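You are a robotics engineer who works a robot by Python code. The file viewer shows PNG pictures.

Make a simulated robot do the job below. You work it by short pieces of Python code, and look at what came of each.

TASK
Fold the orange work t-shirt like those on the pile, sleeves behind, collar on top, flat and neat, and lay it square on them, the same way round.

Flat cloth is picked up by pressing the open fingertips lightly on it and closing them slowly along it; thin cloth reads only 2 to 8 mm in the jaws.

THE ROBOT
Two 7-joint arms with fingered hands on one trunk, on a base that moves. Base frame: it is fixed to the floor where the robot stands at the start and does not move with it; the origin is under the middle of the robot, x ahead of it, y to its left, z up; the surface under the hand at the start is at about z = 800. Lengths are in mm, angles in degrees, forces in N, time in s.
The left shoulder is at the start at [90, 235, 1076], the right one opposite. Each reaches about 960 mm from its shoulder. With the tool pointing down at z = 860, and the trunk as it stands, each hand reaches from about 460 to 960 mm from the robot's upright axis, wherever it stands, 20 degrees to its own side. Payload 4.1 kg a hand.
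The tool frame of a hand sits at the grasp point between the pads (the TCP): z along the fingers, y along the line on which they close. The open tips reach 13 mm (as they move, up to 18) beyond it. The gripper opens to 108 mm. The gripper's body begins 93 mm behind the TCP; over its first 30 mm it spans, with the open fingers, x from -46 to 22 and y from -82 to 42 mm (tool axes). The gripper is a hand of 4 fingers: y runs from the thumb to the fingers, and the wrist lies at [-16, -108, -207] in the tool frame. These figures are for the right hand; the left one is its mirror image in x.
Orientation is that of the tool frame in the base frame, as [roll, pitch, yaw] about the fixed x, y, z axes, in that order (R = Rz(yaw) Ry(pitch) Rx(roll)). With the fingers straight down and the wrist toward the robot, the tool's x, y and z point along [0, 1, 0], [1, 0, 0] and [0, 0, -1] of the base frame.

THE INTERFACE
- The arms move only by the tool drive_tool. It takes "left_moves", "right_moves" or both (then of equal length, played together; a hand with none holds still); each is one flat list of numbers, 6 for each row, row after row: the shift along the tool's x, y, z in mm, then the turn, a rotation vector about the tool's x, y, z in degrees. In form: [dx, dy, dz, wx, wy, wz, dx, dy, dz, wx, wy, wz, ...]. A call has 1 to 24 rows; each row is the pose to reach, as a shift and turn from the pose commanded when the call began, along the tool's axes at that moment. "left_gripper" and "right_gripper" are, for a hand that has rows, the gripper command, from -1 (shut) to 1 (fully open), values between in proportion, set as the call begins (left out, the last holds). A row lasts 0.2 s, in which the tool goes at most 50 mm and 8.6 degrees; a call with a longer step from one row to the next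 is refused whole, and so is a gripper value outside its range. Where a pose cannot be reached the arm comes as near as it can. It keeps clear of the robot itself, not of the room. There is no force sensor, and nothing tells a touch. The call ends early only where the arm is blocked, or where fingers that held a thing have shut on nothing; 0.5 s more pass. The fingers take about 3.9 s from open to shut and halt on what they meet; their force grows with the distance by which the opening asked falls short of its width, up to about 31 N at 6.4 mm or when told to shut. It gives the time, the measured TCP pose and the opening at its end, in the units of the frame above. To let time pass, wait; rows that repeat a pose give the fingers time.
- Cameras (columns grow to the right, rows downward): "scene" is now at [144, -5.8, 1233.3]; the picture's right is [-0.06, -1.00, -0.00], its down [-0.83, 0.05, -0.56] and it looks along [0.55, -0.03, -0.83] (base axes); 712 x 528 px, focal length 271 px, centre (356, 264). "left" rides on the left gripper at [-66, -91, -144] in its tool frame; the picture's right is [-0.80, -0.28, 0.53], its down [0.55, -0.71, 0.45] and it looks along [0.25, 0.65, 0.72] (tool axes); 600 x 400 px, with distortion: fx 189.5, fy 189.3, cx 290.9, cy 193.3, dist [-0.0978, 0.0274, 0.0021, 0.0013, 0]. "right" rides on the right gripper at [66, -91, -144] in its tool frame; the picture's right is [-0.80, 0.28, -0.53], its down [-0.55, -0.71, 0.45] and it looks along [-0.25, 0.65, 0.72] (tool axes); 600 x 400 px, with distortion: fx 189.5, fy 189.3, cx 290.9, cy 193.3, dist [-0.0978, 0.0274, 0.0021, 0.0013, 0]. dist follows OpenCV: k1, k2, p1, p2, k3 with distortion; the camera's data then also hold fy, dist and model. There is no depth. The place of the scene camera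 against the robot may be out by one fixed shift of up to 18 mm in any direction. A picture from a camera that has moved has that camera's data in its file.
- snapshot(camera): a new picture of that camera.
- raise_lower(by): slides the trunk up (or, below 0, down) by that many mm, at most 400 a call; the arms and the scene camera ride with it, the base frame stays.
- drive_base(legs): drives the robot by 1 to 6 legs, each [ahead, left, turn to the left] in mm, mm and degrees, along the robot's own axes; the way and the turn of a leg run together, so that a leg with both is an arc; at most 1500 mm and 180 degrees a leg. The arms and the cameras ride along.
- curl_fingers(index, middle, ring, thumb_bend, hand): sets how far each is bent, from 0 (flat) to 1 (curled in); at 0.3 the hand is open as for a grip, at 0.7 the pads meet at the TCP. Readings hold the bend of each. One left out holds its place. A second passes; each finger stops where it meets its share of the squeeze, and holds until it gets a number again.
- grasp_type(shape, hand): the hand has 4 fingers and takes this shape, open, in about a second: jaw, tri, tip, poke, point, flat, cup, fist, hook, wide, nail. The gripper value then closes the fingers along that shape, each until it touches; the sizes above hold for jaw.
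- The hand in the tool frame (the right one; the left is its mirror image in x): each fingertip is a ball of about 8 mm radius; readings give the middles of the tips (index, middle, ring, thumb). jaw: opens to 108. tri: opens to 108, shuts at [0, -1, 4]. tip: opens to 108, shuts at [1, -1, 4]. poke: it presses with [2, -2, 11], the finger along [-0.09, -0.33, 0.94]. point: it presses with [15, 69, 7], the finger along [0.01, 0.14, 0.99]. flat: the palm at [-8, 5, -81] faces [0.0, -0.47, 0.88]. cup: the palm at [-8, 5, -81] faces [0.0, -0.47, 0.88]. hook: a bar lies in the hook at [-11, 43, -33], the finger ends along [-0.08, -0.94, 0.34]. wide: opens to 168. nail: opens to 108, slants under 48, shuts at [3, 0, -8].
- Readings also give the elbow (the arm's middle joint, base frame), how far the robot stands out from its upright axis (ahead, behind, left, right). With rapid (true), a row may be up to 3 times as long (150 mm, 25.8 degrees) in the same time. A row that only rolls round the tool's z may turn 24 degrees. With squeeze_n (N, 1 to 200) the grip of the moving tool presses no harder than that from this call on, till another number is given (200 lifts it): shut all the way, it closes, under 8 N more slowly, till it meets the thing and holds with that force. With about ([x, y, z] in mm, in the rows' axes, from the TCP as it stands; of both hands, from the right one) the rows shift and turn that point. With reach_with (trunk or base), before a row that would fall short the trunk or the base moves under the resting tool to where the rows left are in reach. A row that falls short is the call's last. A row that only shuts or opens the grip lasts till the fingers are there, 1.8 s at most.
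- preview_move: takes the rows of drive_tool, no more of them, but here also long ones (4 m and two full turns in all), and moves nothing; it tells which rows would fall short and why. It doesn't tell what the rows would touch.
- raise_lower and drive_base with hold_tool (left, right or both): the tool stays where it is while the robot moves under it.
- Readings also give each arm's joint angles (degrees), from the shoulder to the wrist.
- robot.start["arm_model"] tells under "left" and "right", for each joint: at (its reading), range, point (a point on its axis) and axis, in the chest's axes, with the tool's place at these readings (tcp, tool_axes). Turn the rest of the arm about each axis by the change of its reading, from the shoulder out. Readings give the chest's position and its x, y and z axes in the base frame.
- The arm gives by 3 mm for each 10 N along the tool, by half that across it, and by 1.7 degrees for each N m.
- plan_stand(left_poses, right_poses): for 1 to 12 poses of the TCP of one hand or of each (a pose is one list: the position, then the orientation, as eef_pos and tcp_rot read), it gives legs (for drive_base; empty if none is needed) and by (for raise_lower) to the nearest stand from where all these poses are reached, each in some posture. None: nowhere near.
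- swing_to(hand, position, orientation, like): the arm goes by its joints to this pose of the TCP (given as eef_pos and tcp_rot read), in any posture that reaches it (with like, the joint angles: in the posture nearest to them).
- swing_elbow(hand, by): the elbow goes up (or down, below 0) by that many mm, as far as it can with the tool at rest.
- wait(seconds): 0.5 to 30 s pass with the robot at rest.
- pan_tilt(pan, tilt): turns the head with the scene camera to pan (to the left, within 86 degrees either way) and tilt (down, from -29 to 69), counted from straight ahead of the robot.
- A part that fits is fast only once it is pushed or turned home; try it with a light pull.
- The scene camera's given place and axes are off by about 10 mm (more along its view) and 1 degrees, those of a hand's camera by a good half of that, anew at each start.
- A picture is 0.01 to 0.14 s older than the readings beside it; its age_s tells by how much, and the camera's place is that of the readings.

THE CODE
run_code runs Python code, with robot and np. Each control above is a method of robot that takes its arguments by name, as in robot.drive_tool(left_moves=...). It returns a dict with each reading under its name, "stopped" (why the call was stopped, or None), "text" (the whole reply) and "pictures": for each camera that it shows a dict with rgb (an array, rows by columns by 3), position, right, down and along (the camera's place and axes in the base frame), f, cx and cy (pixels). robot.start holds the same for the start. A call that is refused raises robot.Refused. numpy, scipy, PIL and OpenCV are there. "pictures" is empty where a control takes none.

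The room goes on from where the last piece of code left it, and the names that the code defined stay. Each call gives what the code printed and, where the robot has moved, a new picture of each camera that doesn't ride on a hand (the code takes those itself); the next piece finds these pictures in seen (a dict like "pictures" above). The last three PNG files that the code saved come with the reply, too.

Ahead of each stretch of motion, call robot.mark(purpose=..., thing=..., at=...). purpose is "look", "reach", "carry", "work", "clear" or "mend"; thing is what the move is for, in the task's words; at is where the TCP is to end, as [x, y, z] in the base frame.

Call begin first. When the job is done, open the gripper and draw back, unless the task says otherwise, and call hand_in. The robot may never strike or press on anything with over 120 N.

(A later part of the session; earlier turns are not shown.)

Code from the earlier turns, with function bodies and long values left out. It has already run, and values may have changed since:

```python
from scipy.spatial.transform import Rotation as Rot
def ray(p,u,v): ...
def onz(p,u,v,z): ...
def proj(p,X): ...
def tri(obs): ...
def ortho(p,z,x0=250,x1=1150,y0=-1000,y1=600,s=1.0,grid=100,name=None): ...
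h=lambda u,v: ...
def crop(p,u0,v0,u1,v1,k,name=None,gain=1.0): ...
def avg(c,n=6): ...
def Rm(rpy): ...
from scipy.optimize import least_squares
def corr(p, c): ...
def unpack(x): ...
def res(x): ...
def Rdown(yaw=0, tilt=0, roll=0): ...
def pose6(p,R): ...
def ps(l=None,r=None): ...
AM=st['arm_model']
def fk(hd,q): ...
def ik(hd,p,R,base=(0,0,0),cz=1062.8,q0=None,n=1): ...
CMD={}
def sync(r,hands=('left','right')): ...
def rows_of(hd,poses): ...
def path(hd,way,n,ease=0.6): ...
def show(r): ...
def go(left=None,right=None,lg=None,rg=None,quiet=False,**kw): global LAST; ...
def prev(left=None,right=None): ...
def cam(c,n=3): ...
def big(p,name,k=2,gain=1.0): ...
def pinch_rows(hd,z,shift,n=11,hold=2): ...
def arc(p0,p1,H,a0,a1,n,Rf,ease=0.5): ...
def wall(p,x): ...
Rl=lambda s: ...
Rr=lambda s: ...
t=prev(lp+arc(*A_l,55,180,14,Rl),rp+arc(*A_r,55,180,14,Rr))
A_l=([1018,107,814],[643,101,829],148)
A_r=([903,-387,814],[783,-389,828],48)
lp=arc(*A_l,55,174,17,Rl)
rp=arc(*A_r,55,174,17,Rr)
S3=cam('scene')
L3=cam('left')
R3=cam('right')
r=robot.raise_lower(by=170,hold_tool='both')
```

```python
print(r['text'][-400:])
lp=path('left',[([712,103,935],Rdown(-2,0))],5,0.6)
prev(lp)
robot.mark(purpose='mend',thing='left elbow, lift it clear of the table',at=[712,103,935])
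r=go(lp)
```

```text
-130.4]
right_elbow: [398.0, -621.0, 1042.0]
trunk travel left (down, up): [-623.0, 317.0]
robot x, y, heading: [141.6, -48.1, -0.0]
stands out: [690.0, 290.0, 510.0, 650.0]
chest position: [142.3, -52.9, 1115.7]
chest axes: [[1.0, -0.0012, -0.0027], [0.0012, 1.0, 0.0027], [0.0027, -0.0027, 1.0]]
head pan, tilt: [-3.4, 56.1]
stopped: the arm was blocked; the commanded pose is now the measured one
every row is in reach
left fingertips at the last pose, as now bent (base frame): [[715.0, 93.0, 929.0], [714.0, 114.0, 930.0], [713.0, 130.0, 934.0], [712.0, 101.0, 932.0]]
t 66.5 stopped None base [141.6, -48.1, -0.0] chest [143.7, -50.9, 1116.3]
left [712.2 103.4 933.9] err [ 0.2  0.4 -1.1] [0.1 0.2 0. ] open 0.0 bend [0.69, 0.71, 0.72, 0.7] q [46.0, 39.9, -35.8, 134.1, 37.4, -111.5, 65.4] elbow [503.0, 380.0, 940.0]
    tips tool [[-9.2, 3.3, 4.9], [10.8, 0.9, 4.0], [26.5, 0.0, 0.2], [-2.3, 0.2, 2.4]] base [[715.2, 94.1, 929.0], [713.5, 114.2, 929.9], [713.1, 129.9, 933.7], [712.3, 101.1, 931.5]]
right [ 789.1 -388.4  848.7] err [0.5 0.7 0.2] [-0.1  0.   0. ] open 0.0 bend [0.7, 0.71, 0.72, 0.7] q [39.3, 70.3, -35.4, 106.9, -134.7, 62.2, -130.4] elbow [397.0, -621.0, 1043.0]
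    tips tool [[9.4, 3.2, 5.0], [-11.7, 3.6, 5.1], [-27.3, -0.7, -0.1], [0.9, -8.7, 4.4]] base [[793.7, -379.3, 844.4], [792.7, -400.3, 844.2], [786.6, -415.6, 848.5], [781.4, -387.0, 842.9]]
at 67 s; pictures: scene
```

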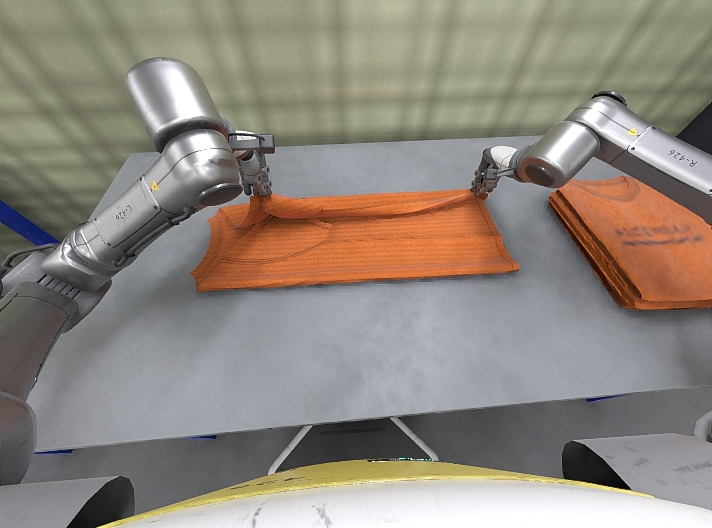

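```python
robot.mark(purpose='mend',thing='left elbow, lift it clear of the table',at=[712,103,935])
r=robot.swing_elbow(hand='left',by=100);show(r)
if r['left_elbow'][2]>960 and not r['stopped']:
    r=robot.raise_lower(by=170,hold_tool='both');show(r);sync(r)
LAST=r
def simarm(hd,poses,r,base=None,cz=None,q=None):
    # least-motion following of a path, to foresee the elbow
    q=np.array(r[hd+'_joint angles'] if q is None else q,float)
    b=r['robot x, y, heading'] if base is None else base;cz=r['chest position'][2] if cz is None else cz
    rg=np.array(AM[hd]['range']);Rb=Rot.from_euler('z',b[2],degrees=True).as_matrix();out=[]
    for p,R in poses:
        pc=Rb.T@(np.array(p,float)-[b[0],b[1],cz])-[3,0,0];Rc_=Rb.T@R;qp=q.copy()
        def f(x):
            a,B,_=fk(hd,x)
            return np.r_[a-pc,np.degrees(Rot.from_matrix(B@Rc_.T).as_rotvec())*3,0.03*(x-qp)]
        s=least_squares(f,np.clip(q,rg[:,0]+1.1,rg[:,1]-1.1),bounds=(rg[:,0]+1,rg[:,1]-1));q=s.x
        pts=fk(hd,q)[2]
        out.append((q.copy(),np.linalg.norm(s.fun[:6]),Rb@(pts[3]+[3,0,0])+[b[0],b[1],cz],Rb@(pts[5]+[3,0,0])+[b[0],b[1],cz]))
    return out
lp=path('left',[([668,102,898],Rdown(-3,4)),([643,101,843],Rdown(-4,6))],8,0.6)
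for o in simarm('left',lp,r): print(*o)
```

```text
t 68.1 stopped None base [141.7, -48.1, -0.0] chest [143.7, -50.8, 1116.2]
left [712.4 103.7 933.7] err [ 0.4  0.7 -1.3] [0.1 0.1 0. ] open 0.0 bend [0.69, 0.71, 0.72, 0.7] q [56.2, 53.9, -50.8, 135.8, 45.3, -98.1, 78.7] elbow [506.0, 434.0, 1032.0]
    tips tool [[-9.2, 3.3, 4.9], [10.8, 0.9, 4.0], [26.5, 0.0, 0.2], [-2.9, 0.3, 1.7]] base [[715.4, 94.4, 928.8], [713.7, 114.5, 929.7], [713.3, 130.2, 933.5], [712.6, 100.8, 932.0]]
right [ 789.2 -388.3  848.5] err [0.6 0.8 0. ] [-0.1  0.1  0. ] open 0.0 bend [0.7, 0.71, 0.72, 0.7] q [39.2, 70.3, -35.4, 106.9, -134.7, 62.2, -130.4] elbow [397.0, -621.0, 1043.0]
    tips tool [[9.4, 3.2, 5.0], [-11.7, 3.6, 5.1], [-27.3, -0.7, -0.1], [0.9, -8.7, 4.4]] base [[793.8, -379.2, 844.2], [792.8, -400.2, 844.0], [786.7, -415.5, 848.3], [781.5, -386.9, 842.7]]
t 71.5 stopped None base [141.7, -48.1, -0.0] chest [144.2, -50.8, 1283.1]
left [712.7 103.9 933.5] err [ 0.7  0.9 -1.5] [ 0.   0.1 -0. ] open 0.0 bend [0.69, 0.71, 0.72, 0.7] q [41.4, 49.4, -63.3, 126.2, 21.9, -83.8, 78.1] elbow [459.0, 432.0, 1108.0]
    tips tool [[-9.2, 3.3, 4.9], [10.8, 0.9, 4.0], [26.5, 0.0, 0.2], [-2.9, 0.3, 1.7]] base [[715.7, 94.6, 928.6], [714.0, 114.7, 929.5], [713.6, 130.4, 933.3], [712.9, 101.0, 931.8]]
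right [ 789.3 -388.   848.1] err [ 0.7  1.1 -0.4] [-0.1  0.   0. ] open 0.0 bend [0.7, 0.71, 0.72, 0.7] q [29.6, 59.5, -41.0, 96.4, -151.4, 49.1, -127.2] elbow [387.0, -593.1, 1122.0]
    tips tool [[9.4, 3.2, 5.0], [-11.7, 3.6, 5.1], [-27.3, -0.7, -0.1], [0.9, -8.7, 4.4]] base [[793.9, -378.9, 843.8], [792.9, -399.9, 843.6], [786.8, -415.2, 847.9], [781.6, -386.6, 842.3]]
[ 40.4  48.9 -64.3 126.4  19.9 -83.8  78.6] 0.0012904139544166245 [ 456.7  432.9 1102.2] [ 594.8  124.  1134.9]
[ 38.5  49.  -65.4 127.8  16.5 -83.7  79.5] 0.0022430943988408026 [ 447.4  435.6 1094.7] [ 579.1  124.1 1125.1]
[ 36.2  49.  -66.8 128.7  12.2 -83.2  80.4] 0.00280570660251048 [ 435.8  438.2 1085.2] [ 561.6  124.3 1111.7]
[ 33.9  48.8 -68.4 128.9   7.5 -82.2  81.2] 0.0030014011875259396 [ 423.6  440.  1075.2] [ 545.5  124.7 1095.6]
[ 31.8  48.5 -69.8 128.4   4.  -80.9  81.8] 0.0024536642238634824 [ 412.9  440.8 1066.4] [ 533.9  125.1 1079.1]
[ 30.   48.2 -71.  127.2   0.7 -79.3  82.4] 0.002352955932162583 [ 403.   440.9 1058.4] [ 524.6  125.6 1062.2]
[ 28.6  47.8 -71.9 125.9  -1.9 -77.7  82.9] 0.0019587090051284978 [ 395.4  440.4 1052. ] [ 518.4  126.  1047.5]
[ 27.7  47.6 -72.5 124.8  -3.5 -76.6  83.3] 0.0012796761691159682 [ 390.7  439.8 1048.1] [ 515.2  126.3 1037.5]
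at 72 s; pictures: scene
```

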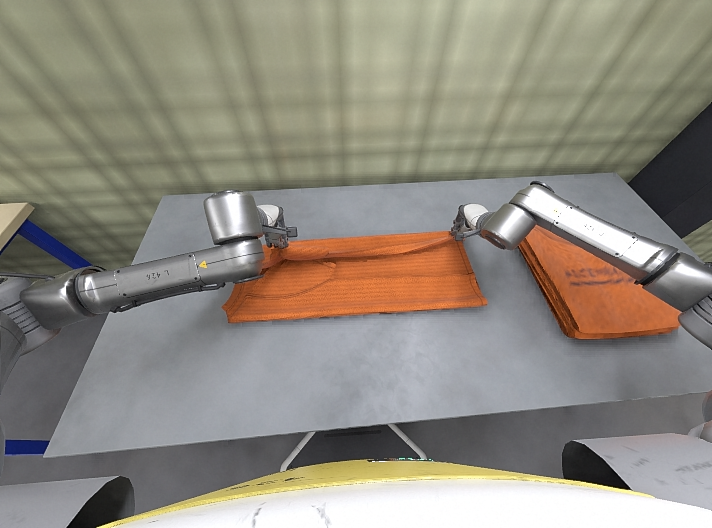

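```python
robot.mark(purpose='work',thing='orange t-shirt, fold the far side over',at=[643,101,840])
lp=path('left',[([668,102,898],Rdown(-3,4)),([642,101,840],Rdown(-4,8))],8,0.6)
rp=path('right',[([783,-389,832],Rdown(-4,10))],8,0.6)
r=go(lp,rp)
S3=cam('scene');L3=cam('left');R3=cam('right');big(L3,'l.png',2,1.2);big(R3,'r.png',2,1.2);ortho(S3,812,450,1000,-500,350,1.8,50,name='o_s.png');
```

```text
t 74.2 stopped None base [141.7, -48.1, -0.0] chest [143.4, -50.7, 1286.4]
left [641.4 100.5 840.9] err [-0.6 -0.5  0.9] [ 0.   0.  -0.2] open 0.0 bend [0.69, 0.71, 0.72, 0.7] q [25.5, 47.6, -72.0, 124.5, -7.6, -75.1, 83.4] elbow [377.0, 440.0, 1045.0]
    tips tool [[-9.2, 3.3, 4.9], [10.8, 0.9, 4.0], [26.5, 0.0, 0.2], [-2.9, 0.3, 1.7]] base [[644.7, 91.0, 836.5], [643.6, 111.2, 837.1], [643.4, 126.9, 840.7], [641.7, 97.6, 839.3]]
right [ 782.8 -388.5  832. ] err [-0.2  0.5  0. ] [-0.1  0.1  0.2] open 0.0 bend [0.7, 0.71, 0.72, 0.7] q [28.2, 58.5, -41.5, 95.6, -153.7, 48.0, -126.4] elbow [382.0, -590.1, 1116.0]
    tips tool [[9.4, 3.2, 5.0], [-11.7, 3.6, 5.1], [-27.3, -0.7, -0.1], [0.9, -8.7, 4.4]] base [[787.4, -379.4, 827.6], [786.4, -400.5, 827.6], [780.3, -415.7, 832.0], [775.1, -387.1, 826.2]]
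at 74 s; pictures: scene, l.png, r.png, o_s.png
```

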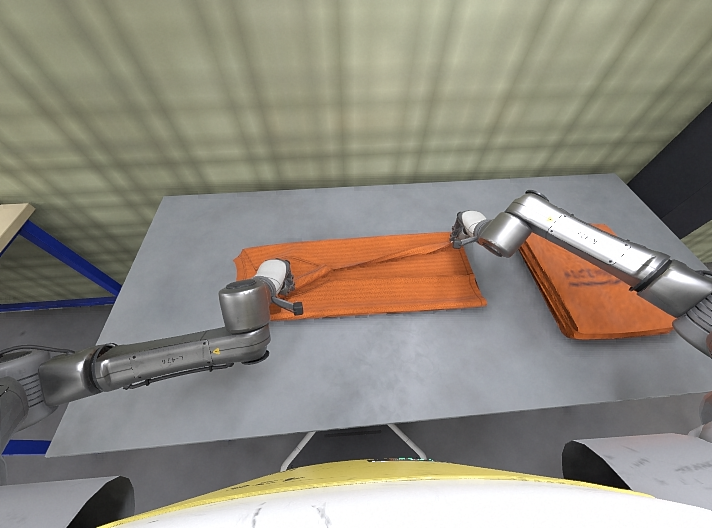

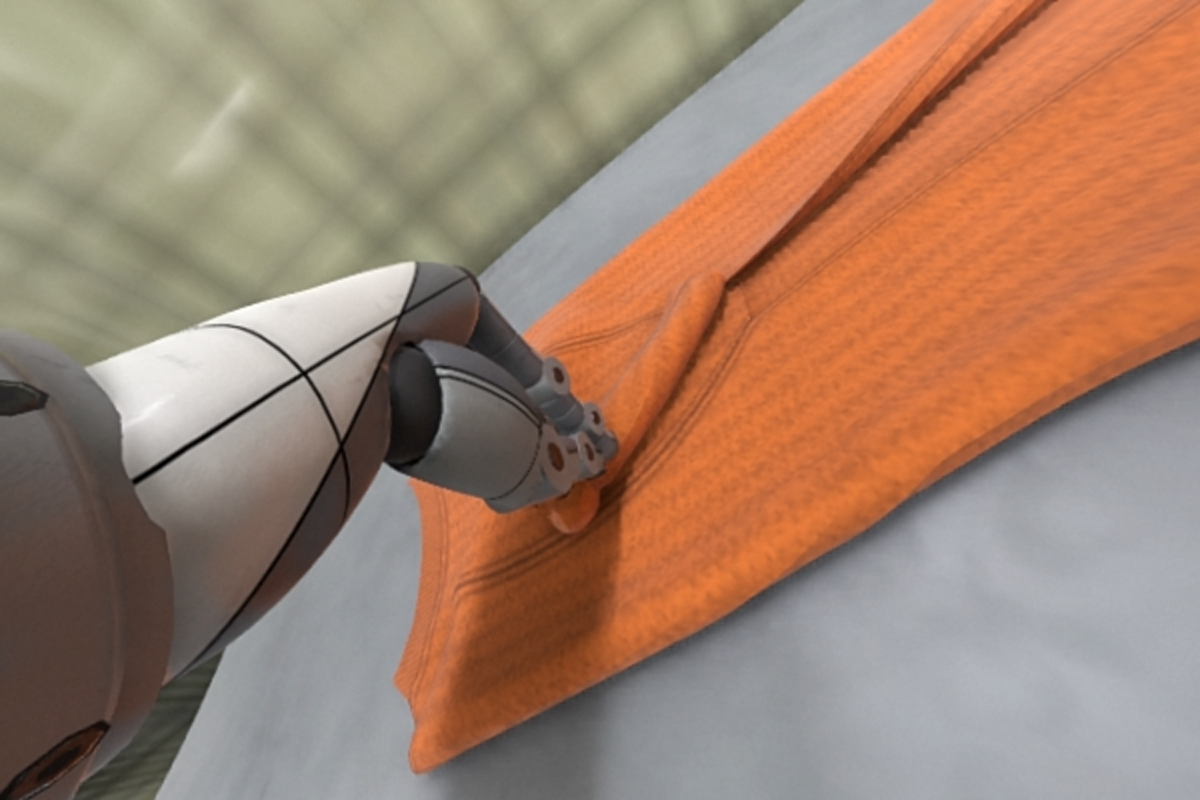

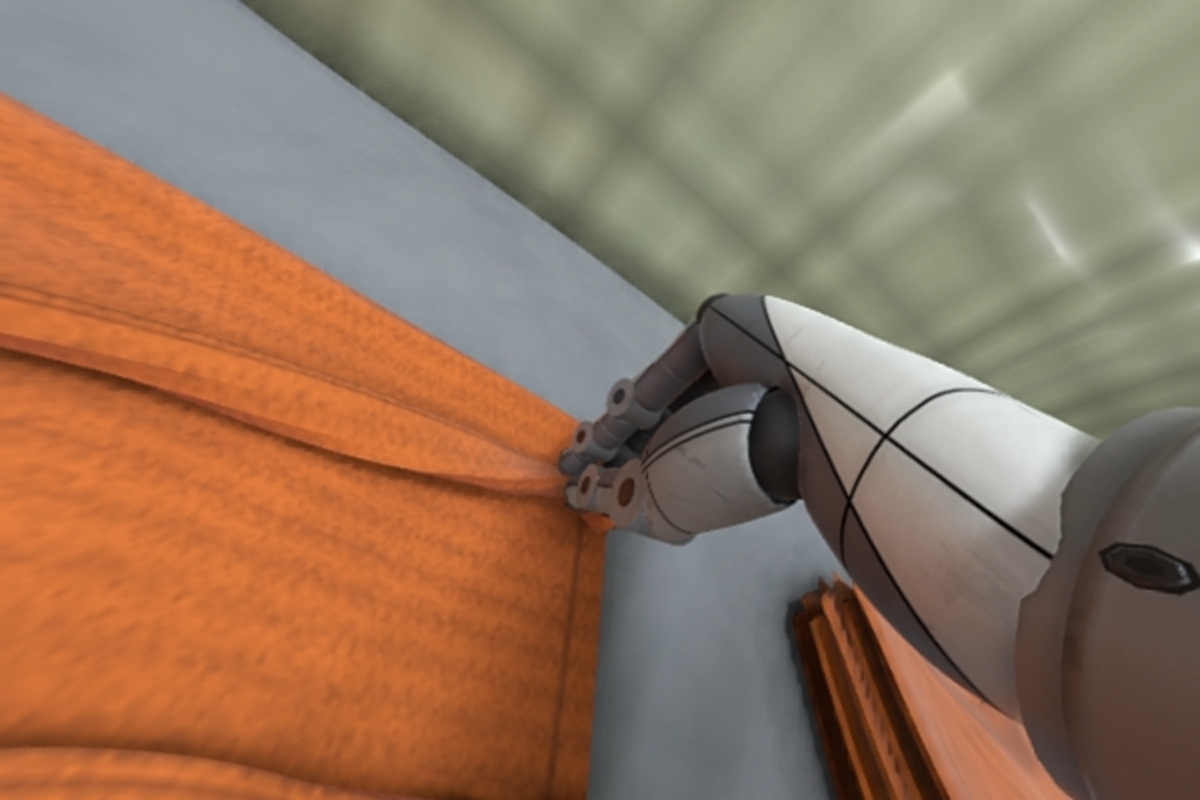

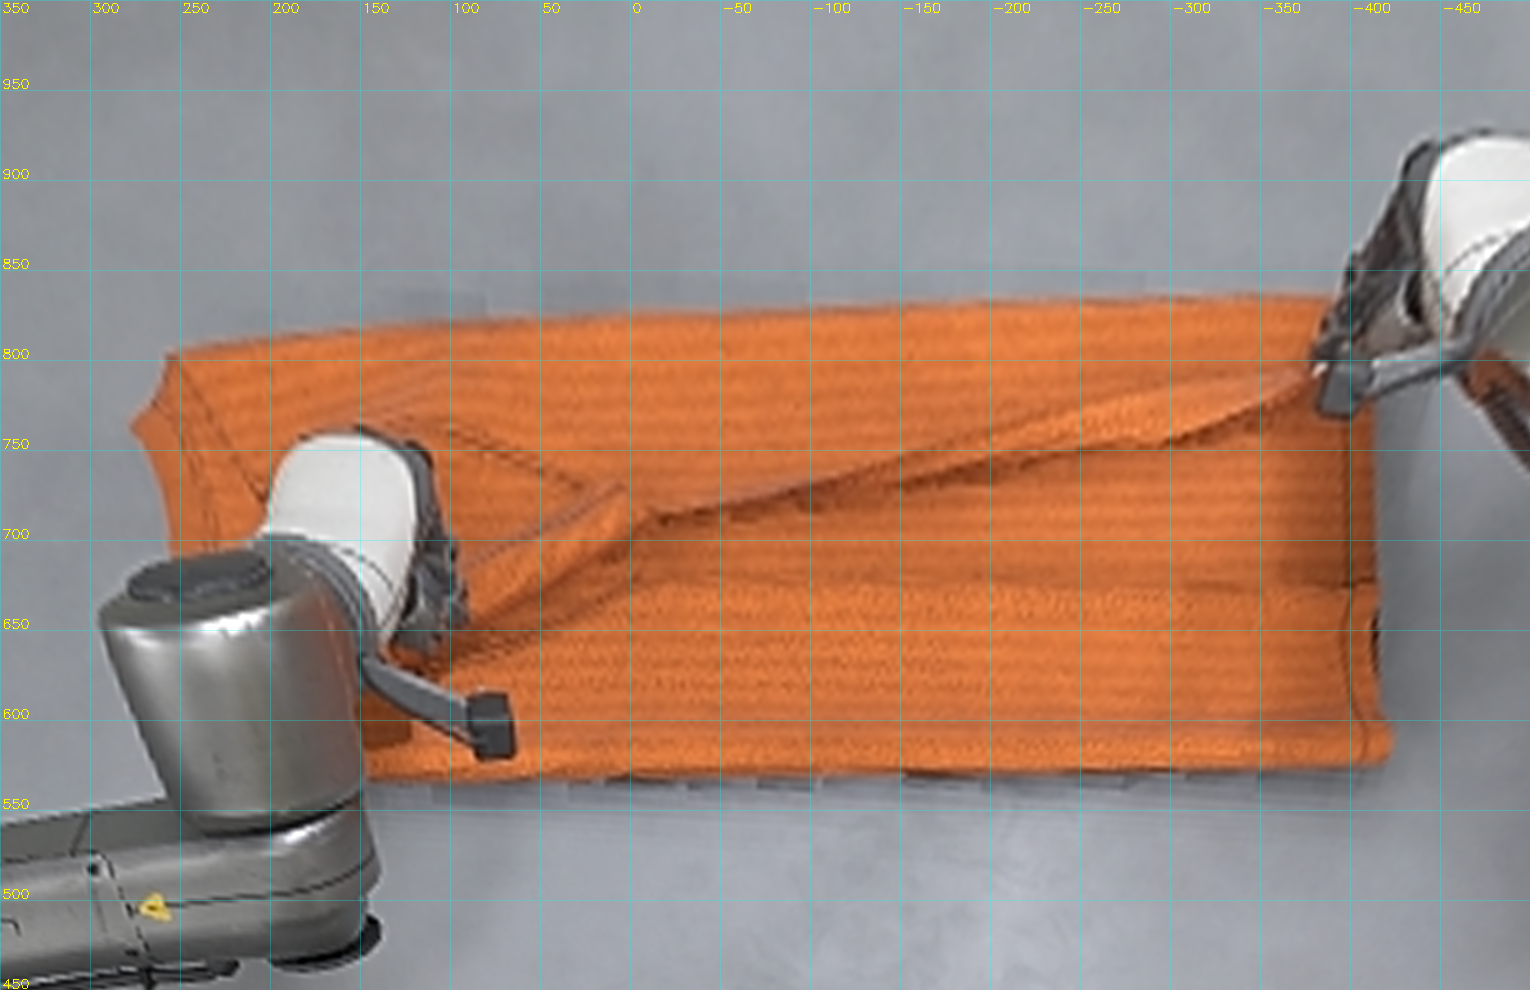

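```python
robot.mark(purpose='clear',thing='orange t-shirt, far side',at=[575,85,885])
lp=path('left',[([628,99,835],Rdown(-4,7)),([595,90,834],Rdown(-4,3)),([575,85,885],Rdown(-6,0))],11,0.7)
rp=path('right',[([771,-389,830],Rdown(-4,9)),([735,-388,830],Rdown(-4,4)),([700,-388,880],Rdown(-8,0))],11,0.7)
lp=[CMD['left']]+lp;rp=[CMD['right']]+rp
print([(o[0][3].round(),o[2][2].round()) for o in simarm('left',lp,r)][-3:])
r=go(lp,rp,lg=-0.4,rg=-0.4)
if r['stopped']: sync(r)
S3=cam('scene');L3=cam('left');R3=cam('right');big(L3,'l.png',2,1.2);big(R3,'r.png',2,1.2);ortho(S3,812,450,1000,-500,350,1.8,50,name='o_s.png');
```

```text
[(np.float64(135.0), np.float64(1041.0)), (np.float64(137.0), np.float64(1045.0)), (np.float64(138.0), np.float64(1047.0))]
t 78.0 stopped None base [141.7, -48.1, -0.0] chest [143.3, -50.9, 1285.7]
left [574.8  84.6 885.9] err [-0.2 -0.4  0.9] [-0.1  0.1  0.1] open 32.3 bend [0.58, 0.58, 0.58, 0.58] q [27.7, 48.0, -73.2, 138.9, 2.0, -89.7, 81.7] elbow [388.0, 439.0, 1051.0]
    tips tool [[-8.7, 23.3, 3.7], [8.5, 23.9, 4.3], [28.0, 24.2, -0.6], [2.3, -25.0, 3.4]] base [[597.1, 73.5, 882.2], [599.4, 90.6, 881.5], [601.8, 110.0, 886.4], [550.2, 89.5, 882.5]]
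right [ 700.  -387.5  880.7] err [0.  0.5 0.7] [-0.1  0.1  0.1] open 34.2 bend [0.58, 0.58, 0.58, 0.57] q [27.5, 67.4, -40.1, 110.3, -142.5, 62.8, -122.0] elbow [361.0, -622.0, 1161.0]
    tips tool [[8.1, 24.3, 3.9], [-9.6, 23.8, 4.4], [-28.3, 25.0, 1.9], [-2.0, -25.1, 3.0]] base [[725.2, -382.8, 876.7], [722.2, -400.3, 876.3], [720.9, -419.0, 878.8], [674.9, -386.0, 877.7]]
at 78 s; pictures: scene, l.png, r.png, o_s.png
```

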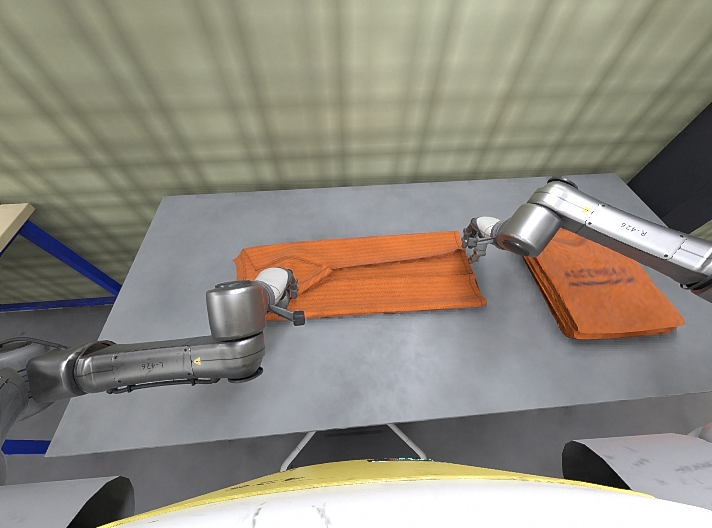

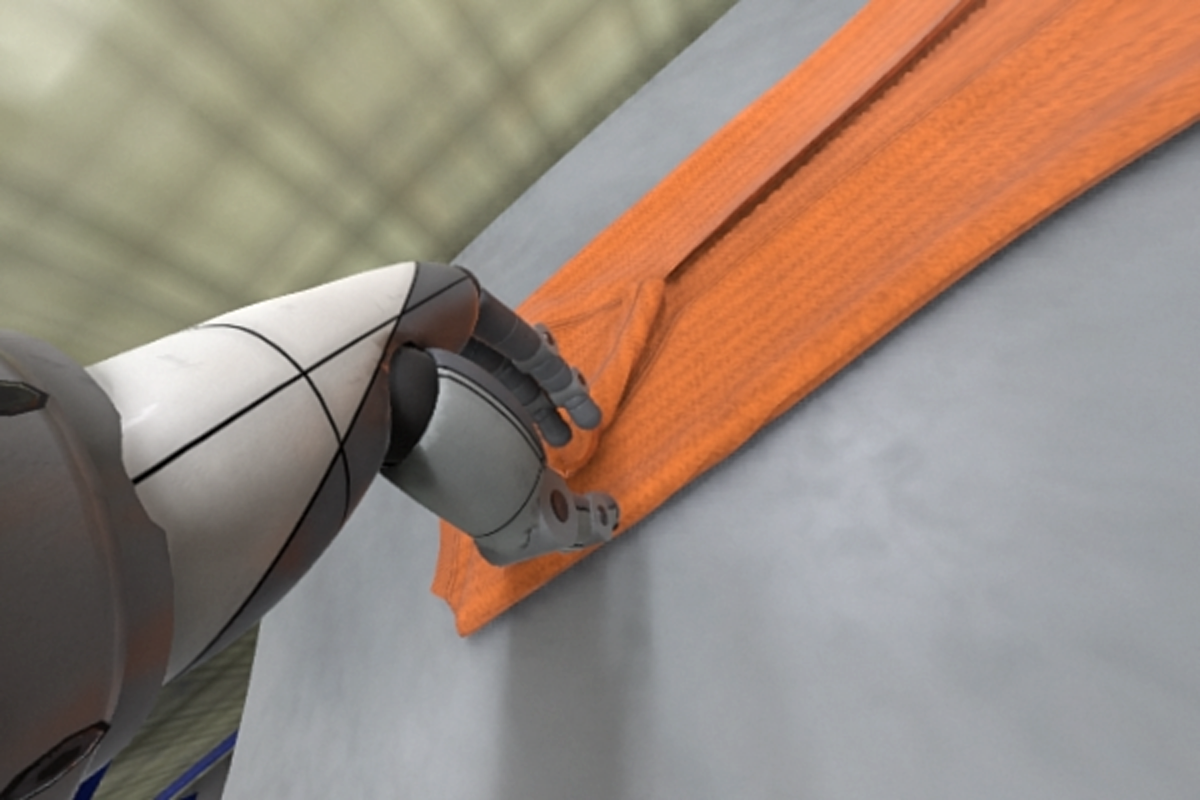

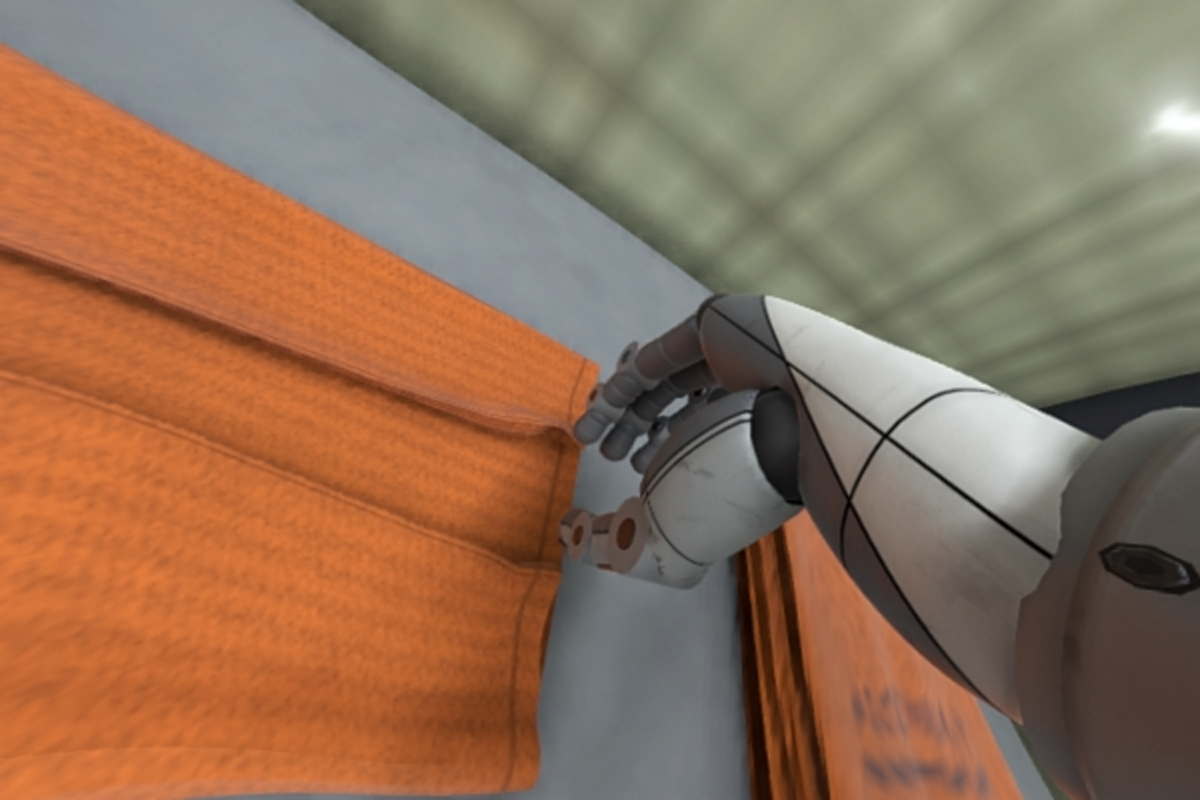

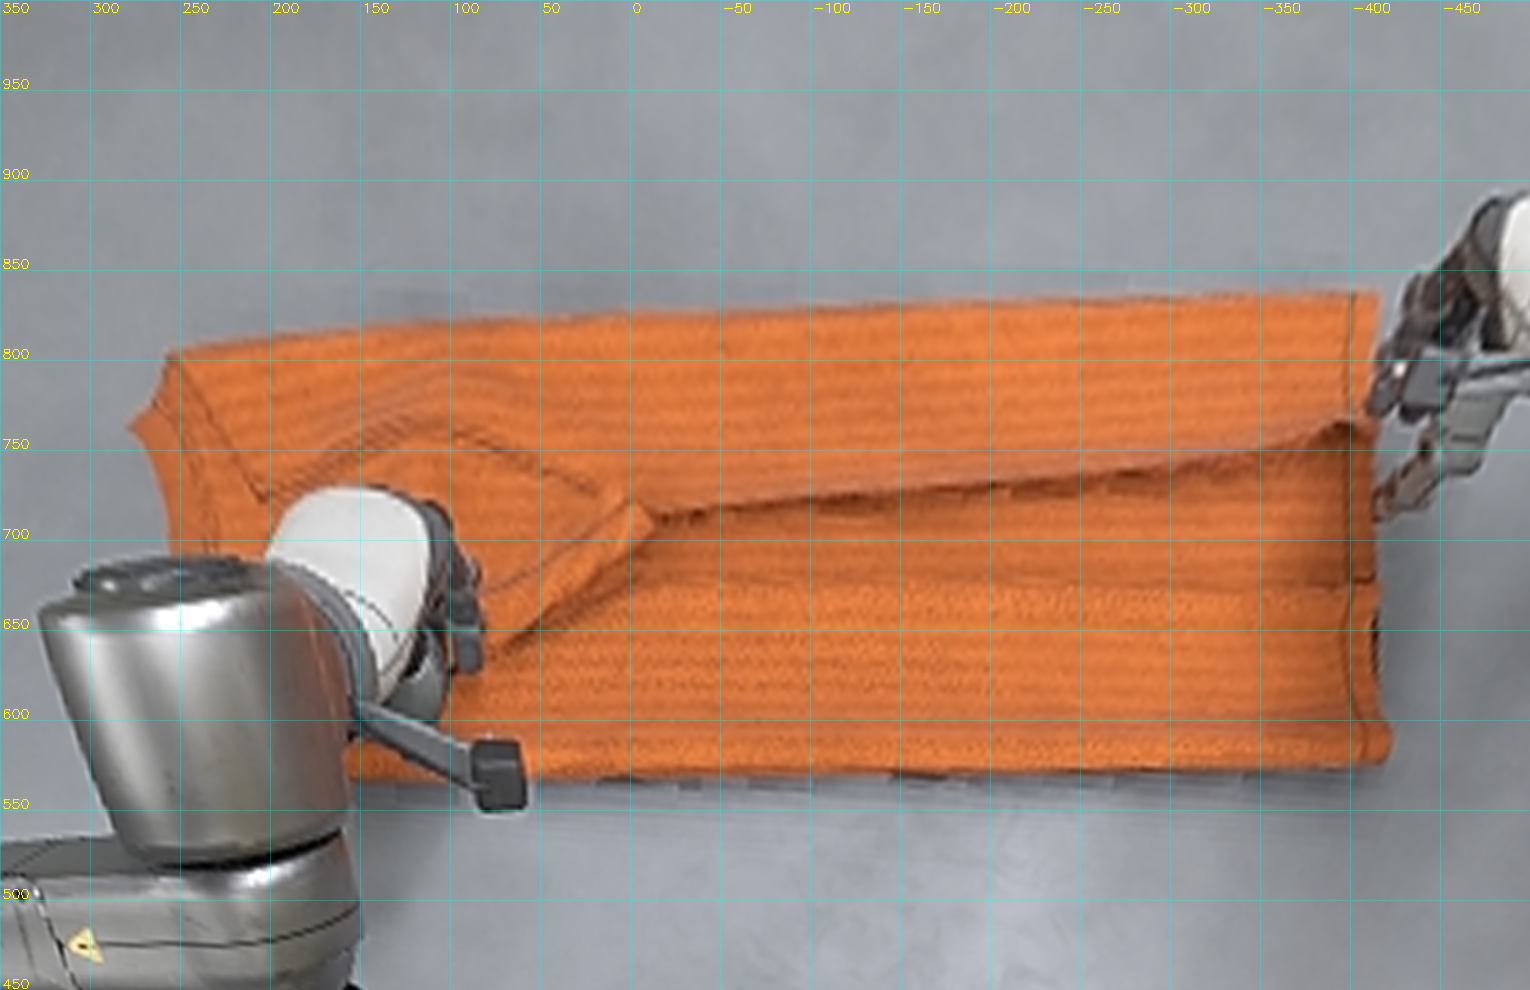

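```python
crop(R3,140,150,330,310,7,'c1.png',1.4);crop(L3,250,110,380,280,6,'c2.png',1.4);crop(S3,270,220,500,325,6,'c3.png',1.1)
print(tri([(L3,332,139),(S3,332,269)]))
```

```text
(array([705.5, -16.1, 821.8]), [2.1, 2.1])
at 78 s; pictures: c1.png, c2.png, c3.png
```

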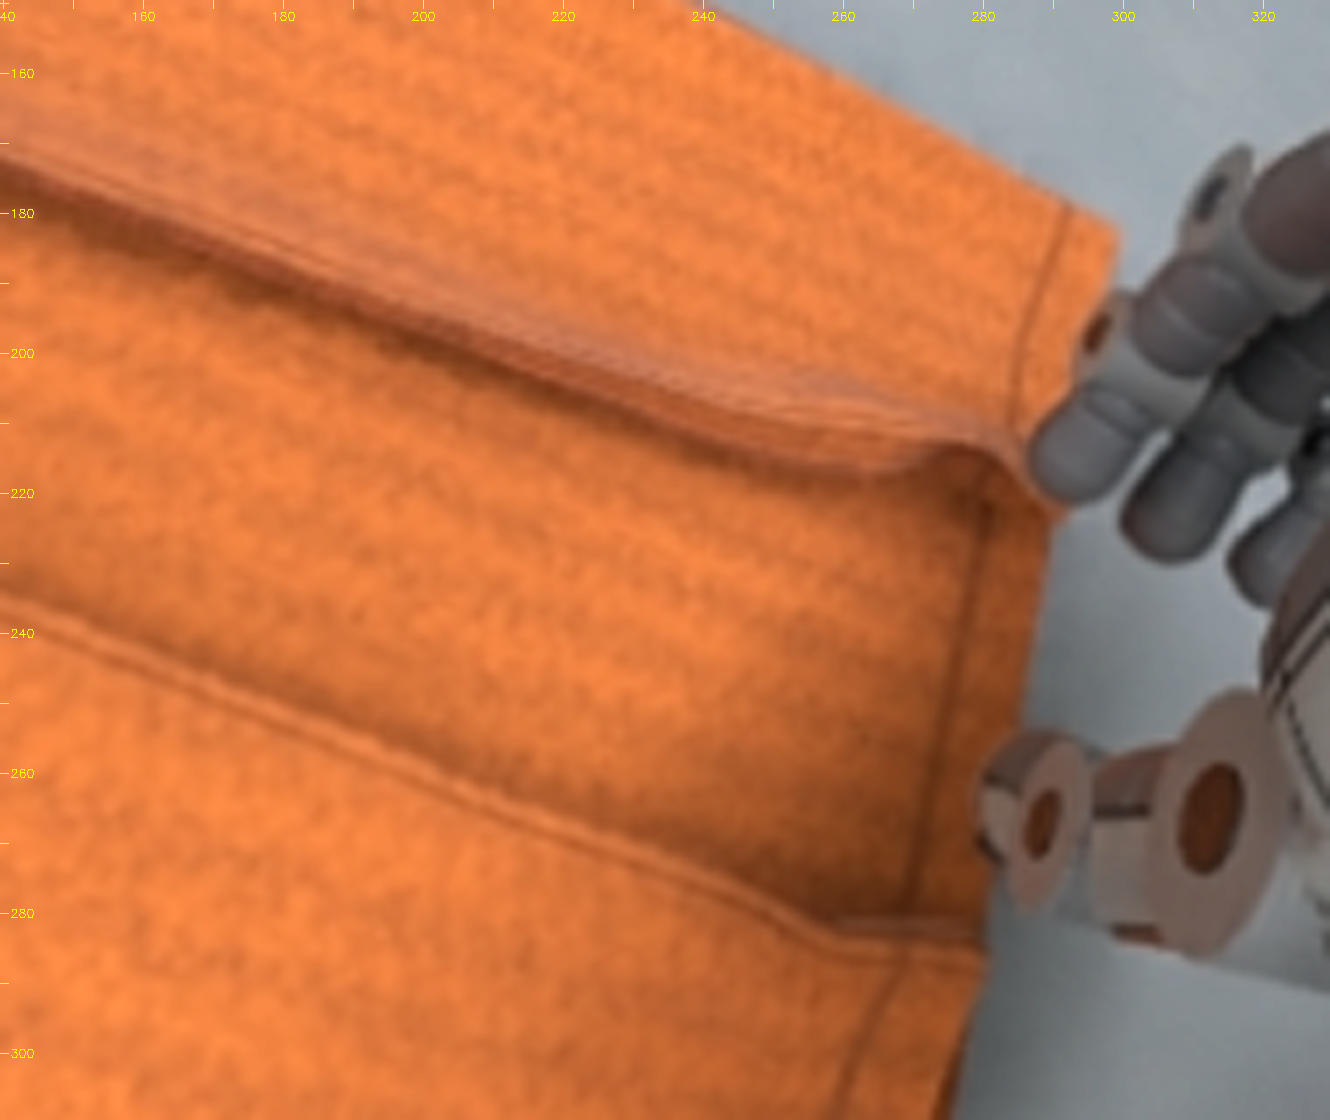

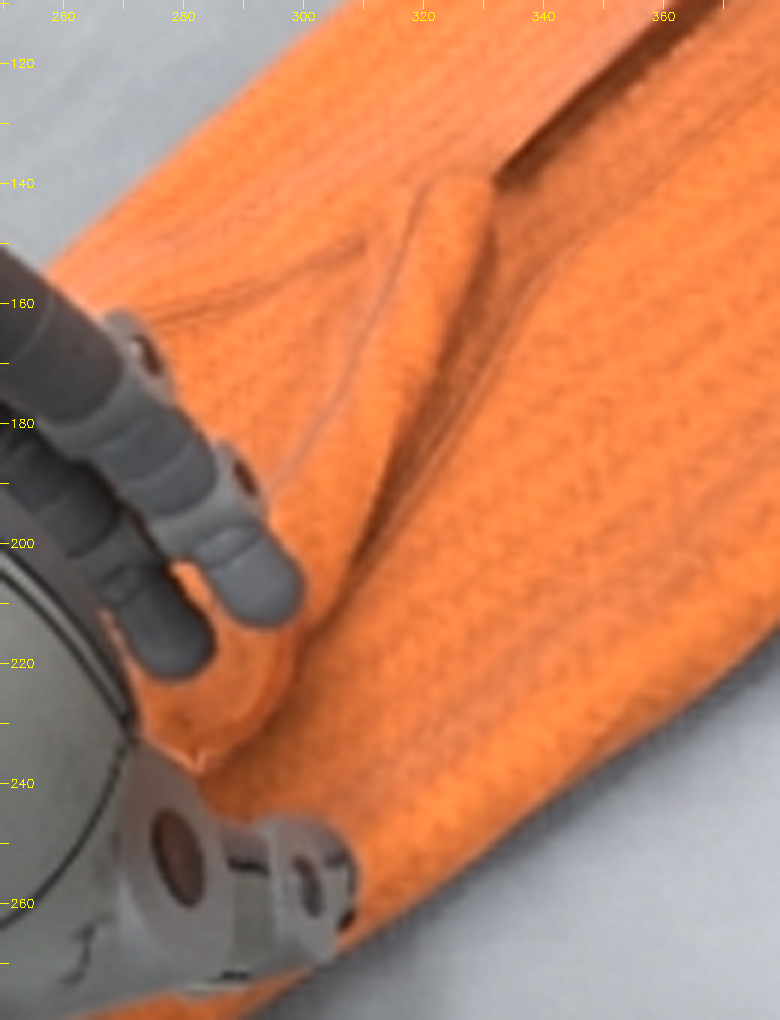

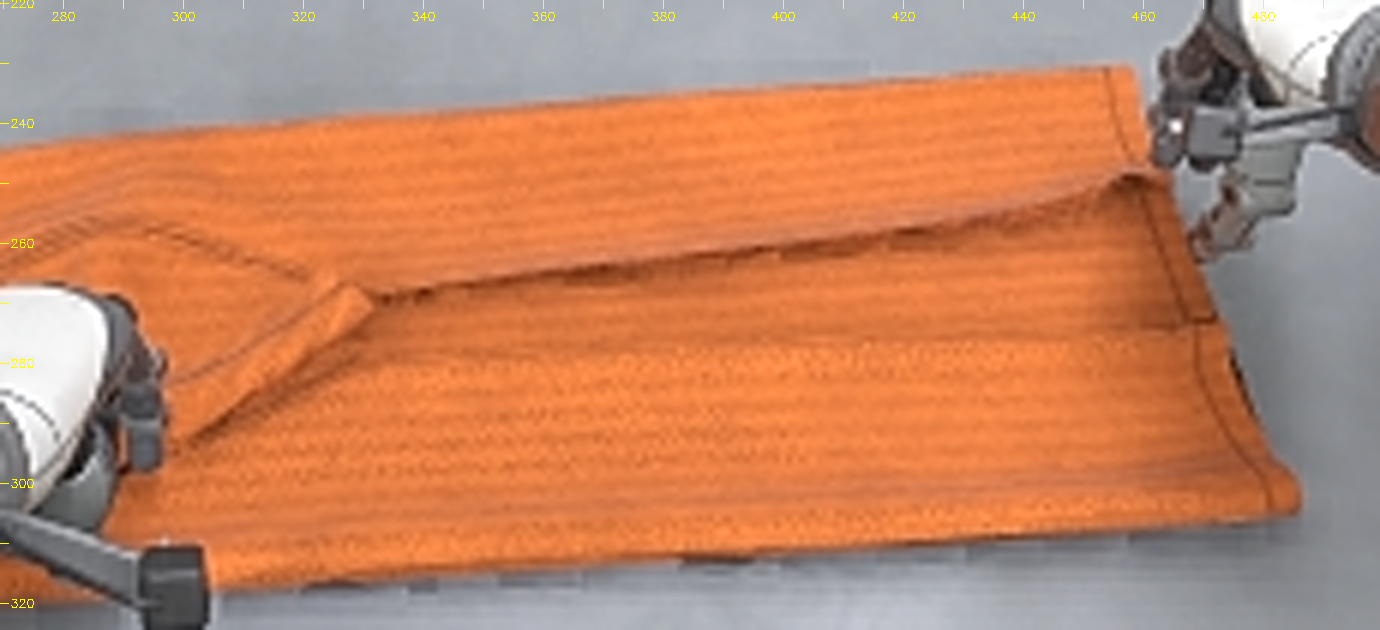

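```python
robot.mark(purpose='mend',thing='orange t-shirt, brush the far cuff and edge flat',at=[618,-12,850])
lp=path('left',[([680,74,875],Rdown(0)),([738,66,852],Rdown(5)),([740,64,829],Rdown(5))],9,0.7)
rp=path('right',[([745,-372,862],Rdown(-8)),([760,-366,826],Rdown(-8))],9,0.7)
lp2=path('left',[([680,74,875],Rdown(0))],1)
r=go(lp,rp,quiet=True)
lp=path('left',[([722,52,827],Rdown(5)),([640,0,827],Rdown(0)),([618,-12,850],Rdown(-5))],11,0.5)
rp=path('right',[([748,-366,823],Rdown(-8)),([705,-366,823],Rdown(-8)),([680,-368,850],Rdown(-12))],11,0.5)
sm=simarm('left',lp,r);print([(o[0][3].round(),o[2][2].round()) for o in sm][-3:])
if min(o[2][2] for o in sm)>950:
    r=go(lp,rp)
    S3=cam('scene');L3=cam('left');R3=cam('right');big(L3,'l.png',2,1.2);big(R3,'r.png',2,1.2);ortho(S3,812,450,1000,-500,350,1.8,50,name='o_s.png');
```

```text
[(np.float64(118.0), np.float64(1007.0)), (np.float64(120.0), np.float64(1009.0)), (np.float64(122.0), np.float64(1011.0))]
t 83.1 stopped None base [141.7, -48.1, -0.0] chest [143.0, -51.4, 1285.9]
left [616.9 -12.7 850.8] err [-1.1 -0.7  0.8] [0.  0.  0.2] open 32.3 bend [0.58, 0.58, 0.58, 0.58] q [33.9, 31.6, -75.8, 123.0, 2.6, -91.8, 83.5] elbow [439.0, 342.0, 1013.0]
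    tips tool [[-8.7, 23.3, 3.7], [8.5, 23.9, 4.3], [28.0, 24.2, -0.6], [2.3, -25.0, 3.4]] base [[639.4, -23.3, 847.1], [641.4, -6.2, 846.5], [643.4, 13.2, 851.4], [592.2, -8.3, 847.4]]
right [ 679.6 -368.1  850.6] err [-0.4 -0.1  0.6] [ 0.1 -0.  -0.1] open 34.2 bend [0.58, 0.58, 0.58, 0.57] q [24.0, 62.7, -39.6, 113.1, -150.4, 68.2, -115.5] elbow [354.0, -610.0, 1127.0]
    tips tool [[8.1, 24.3, 3.9], [-9.6, 23.8, 4.4], [-28.3, 25.0, 1.9], [-2.0, -25.1, 3.0]] base [[705.1, -365.3, 846.7], [700.9, -382.5, 846.2], [698.1, -401.0, 848.7], [654.6, -364.8, 847.6]]
at 83 s; pictures: scene, l.png, r.png, o_s.png
```

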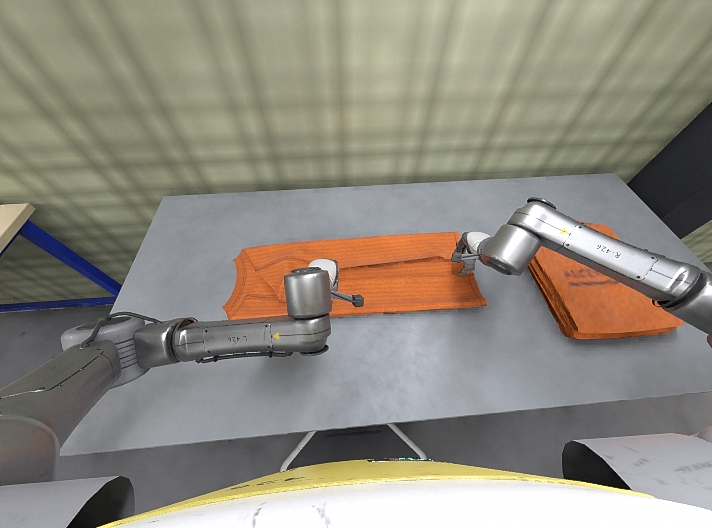

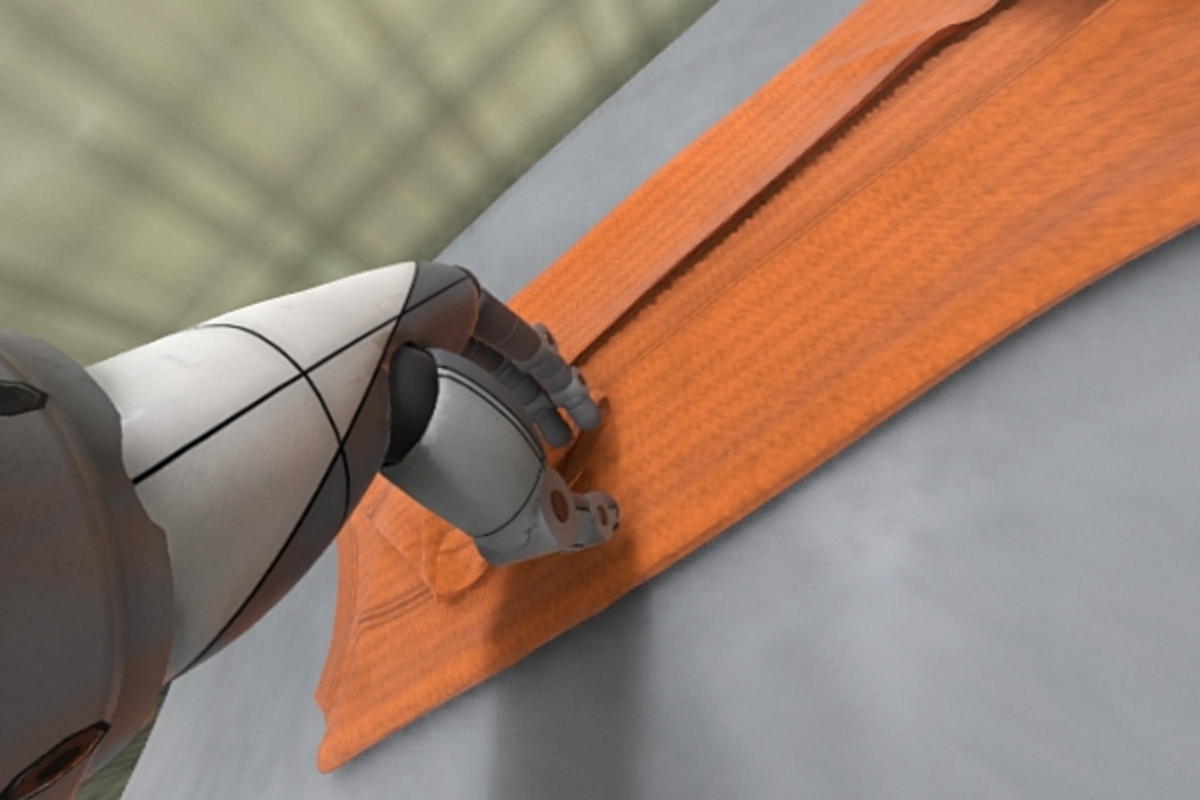

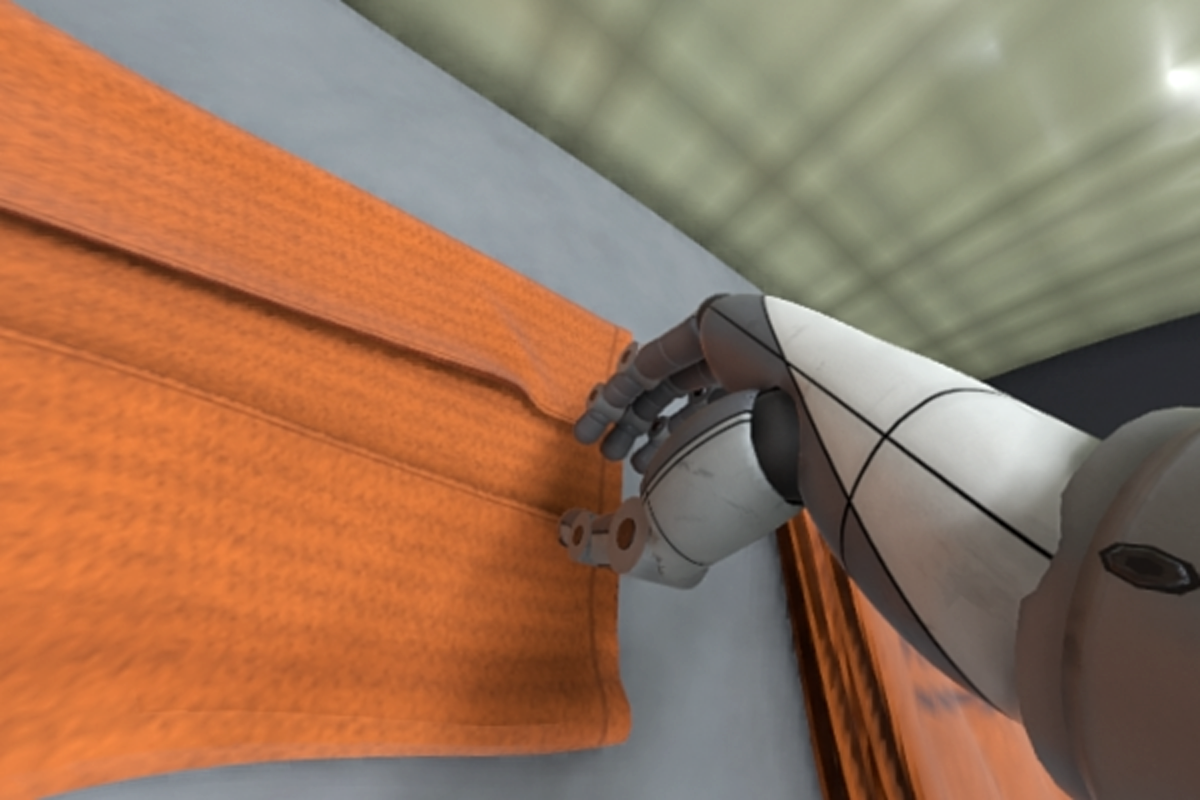

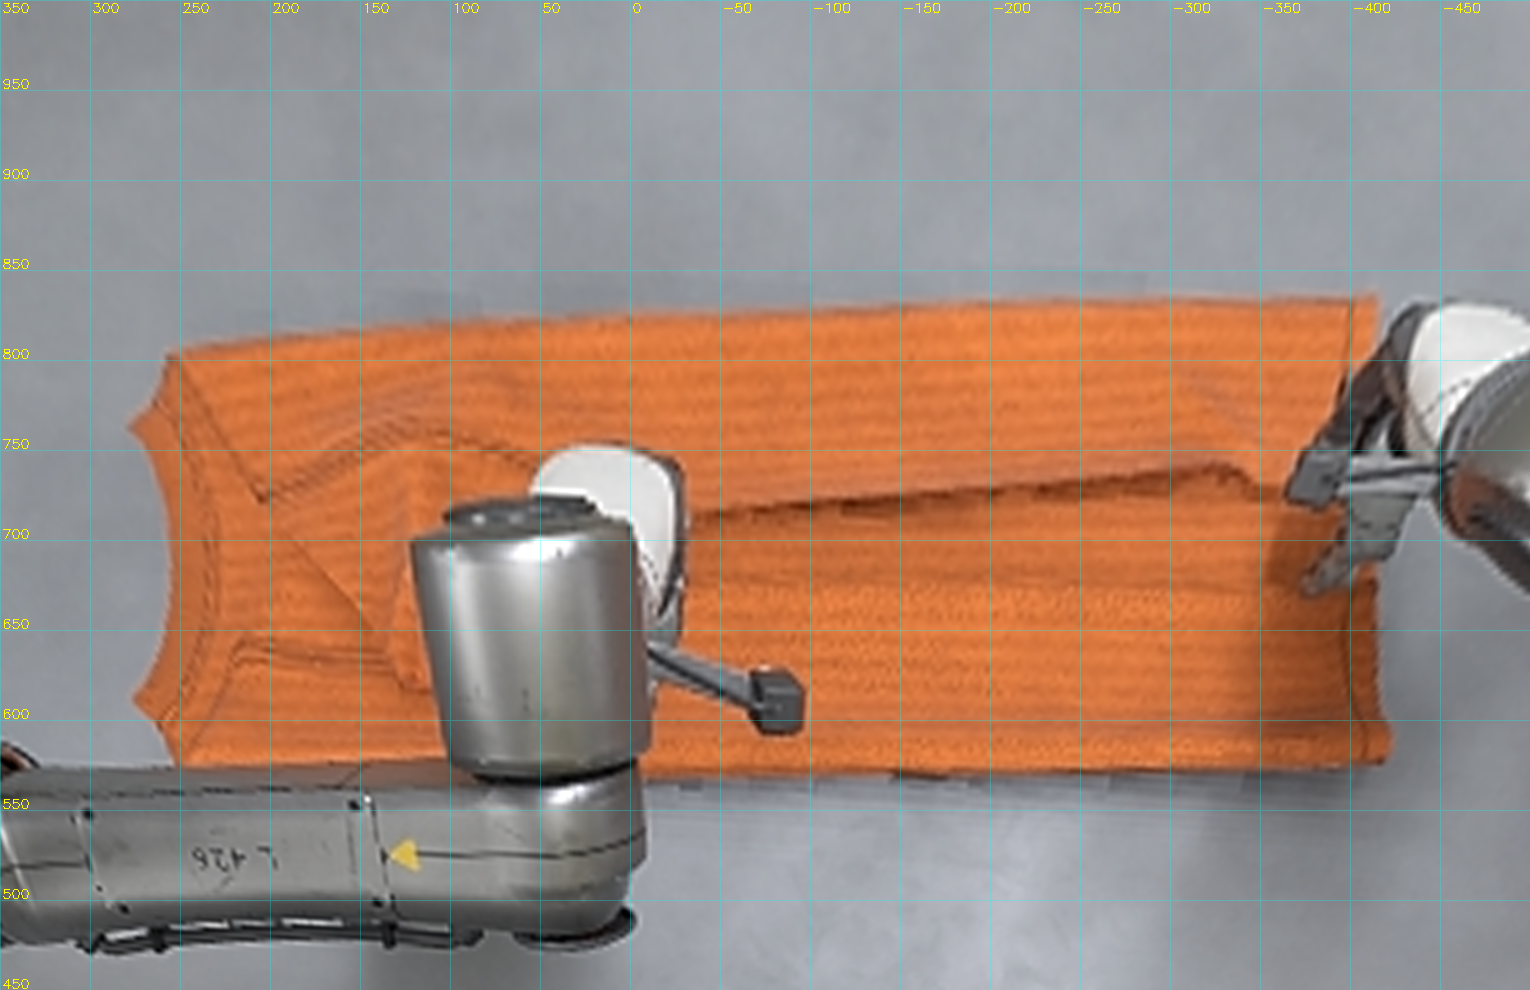

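```python
crop(L3,150,220,320,390,7,'c2.png',1.4);crop(S3,215,235,330,330,10,'c3.png',1.1);crop(R3,0,0,200,200,6,'c1.png',1.4)
print(tri([(L3,219,299),(S3,278,299)]))
```

```text
(array([620.3, 129.3, 815.6]), [3.2, 3.2])
at 83 s; pictures: c2.png, c3.png, c1.png
```

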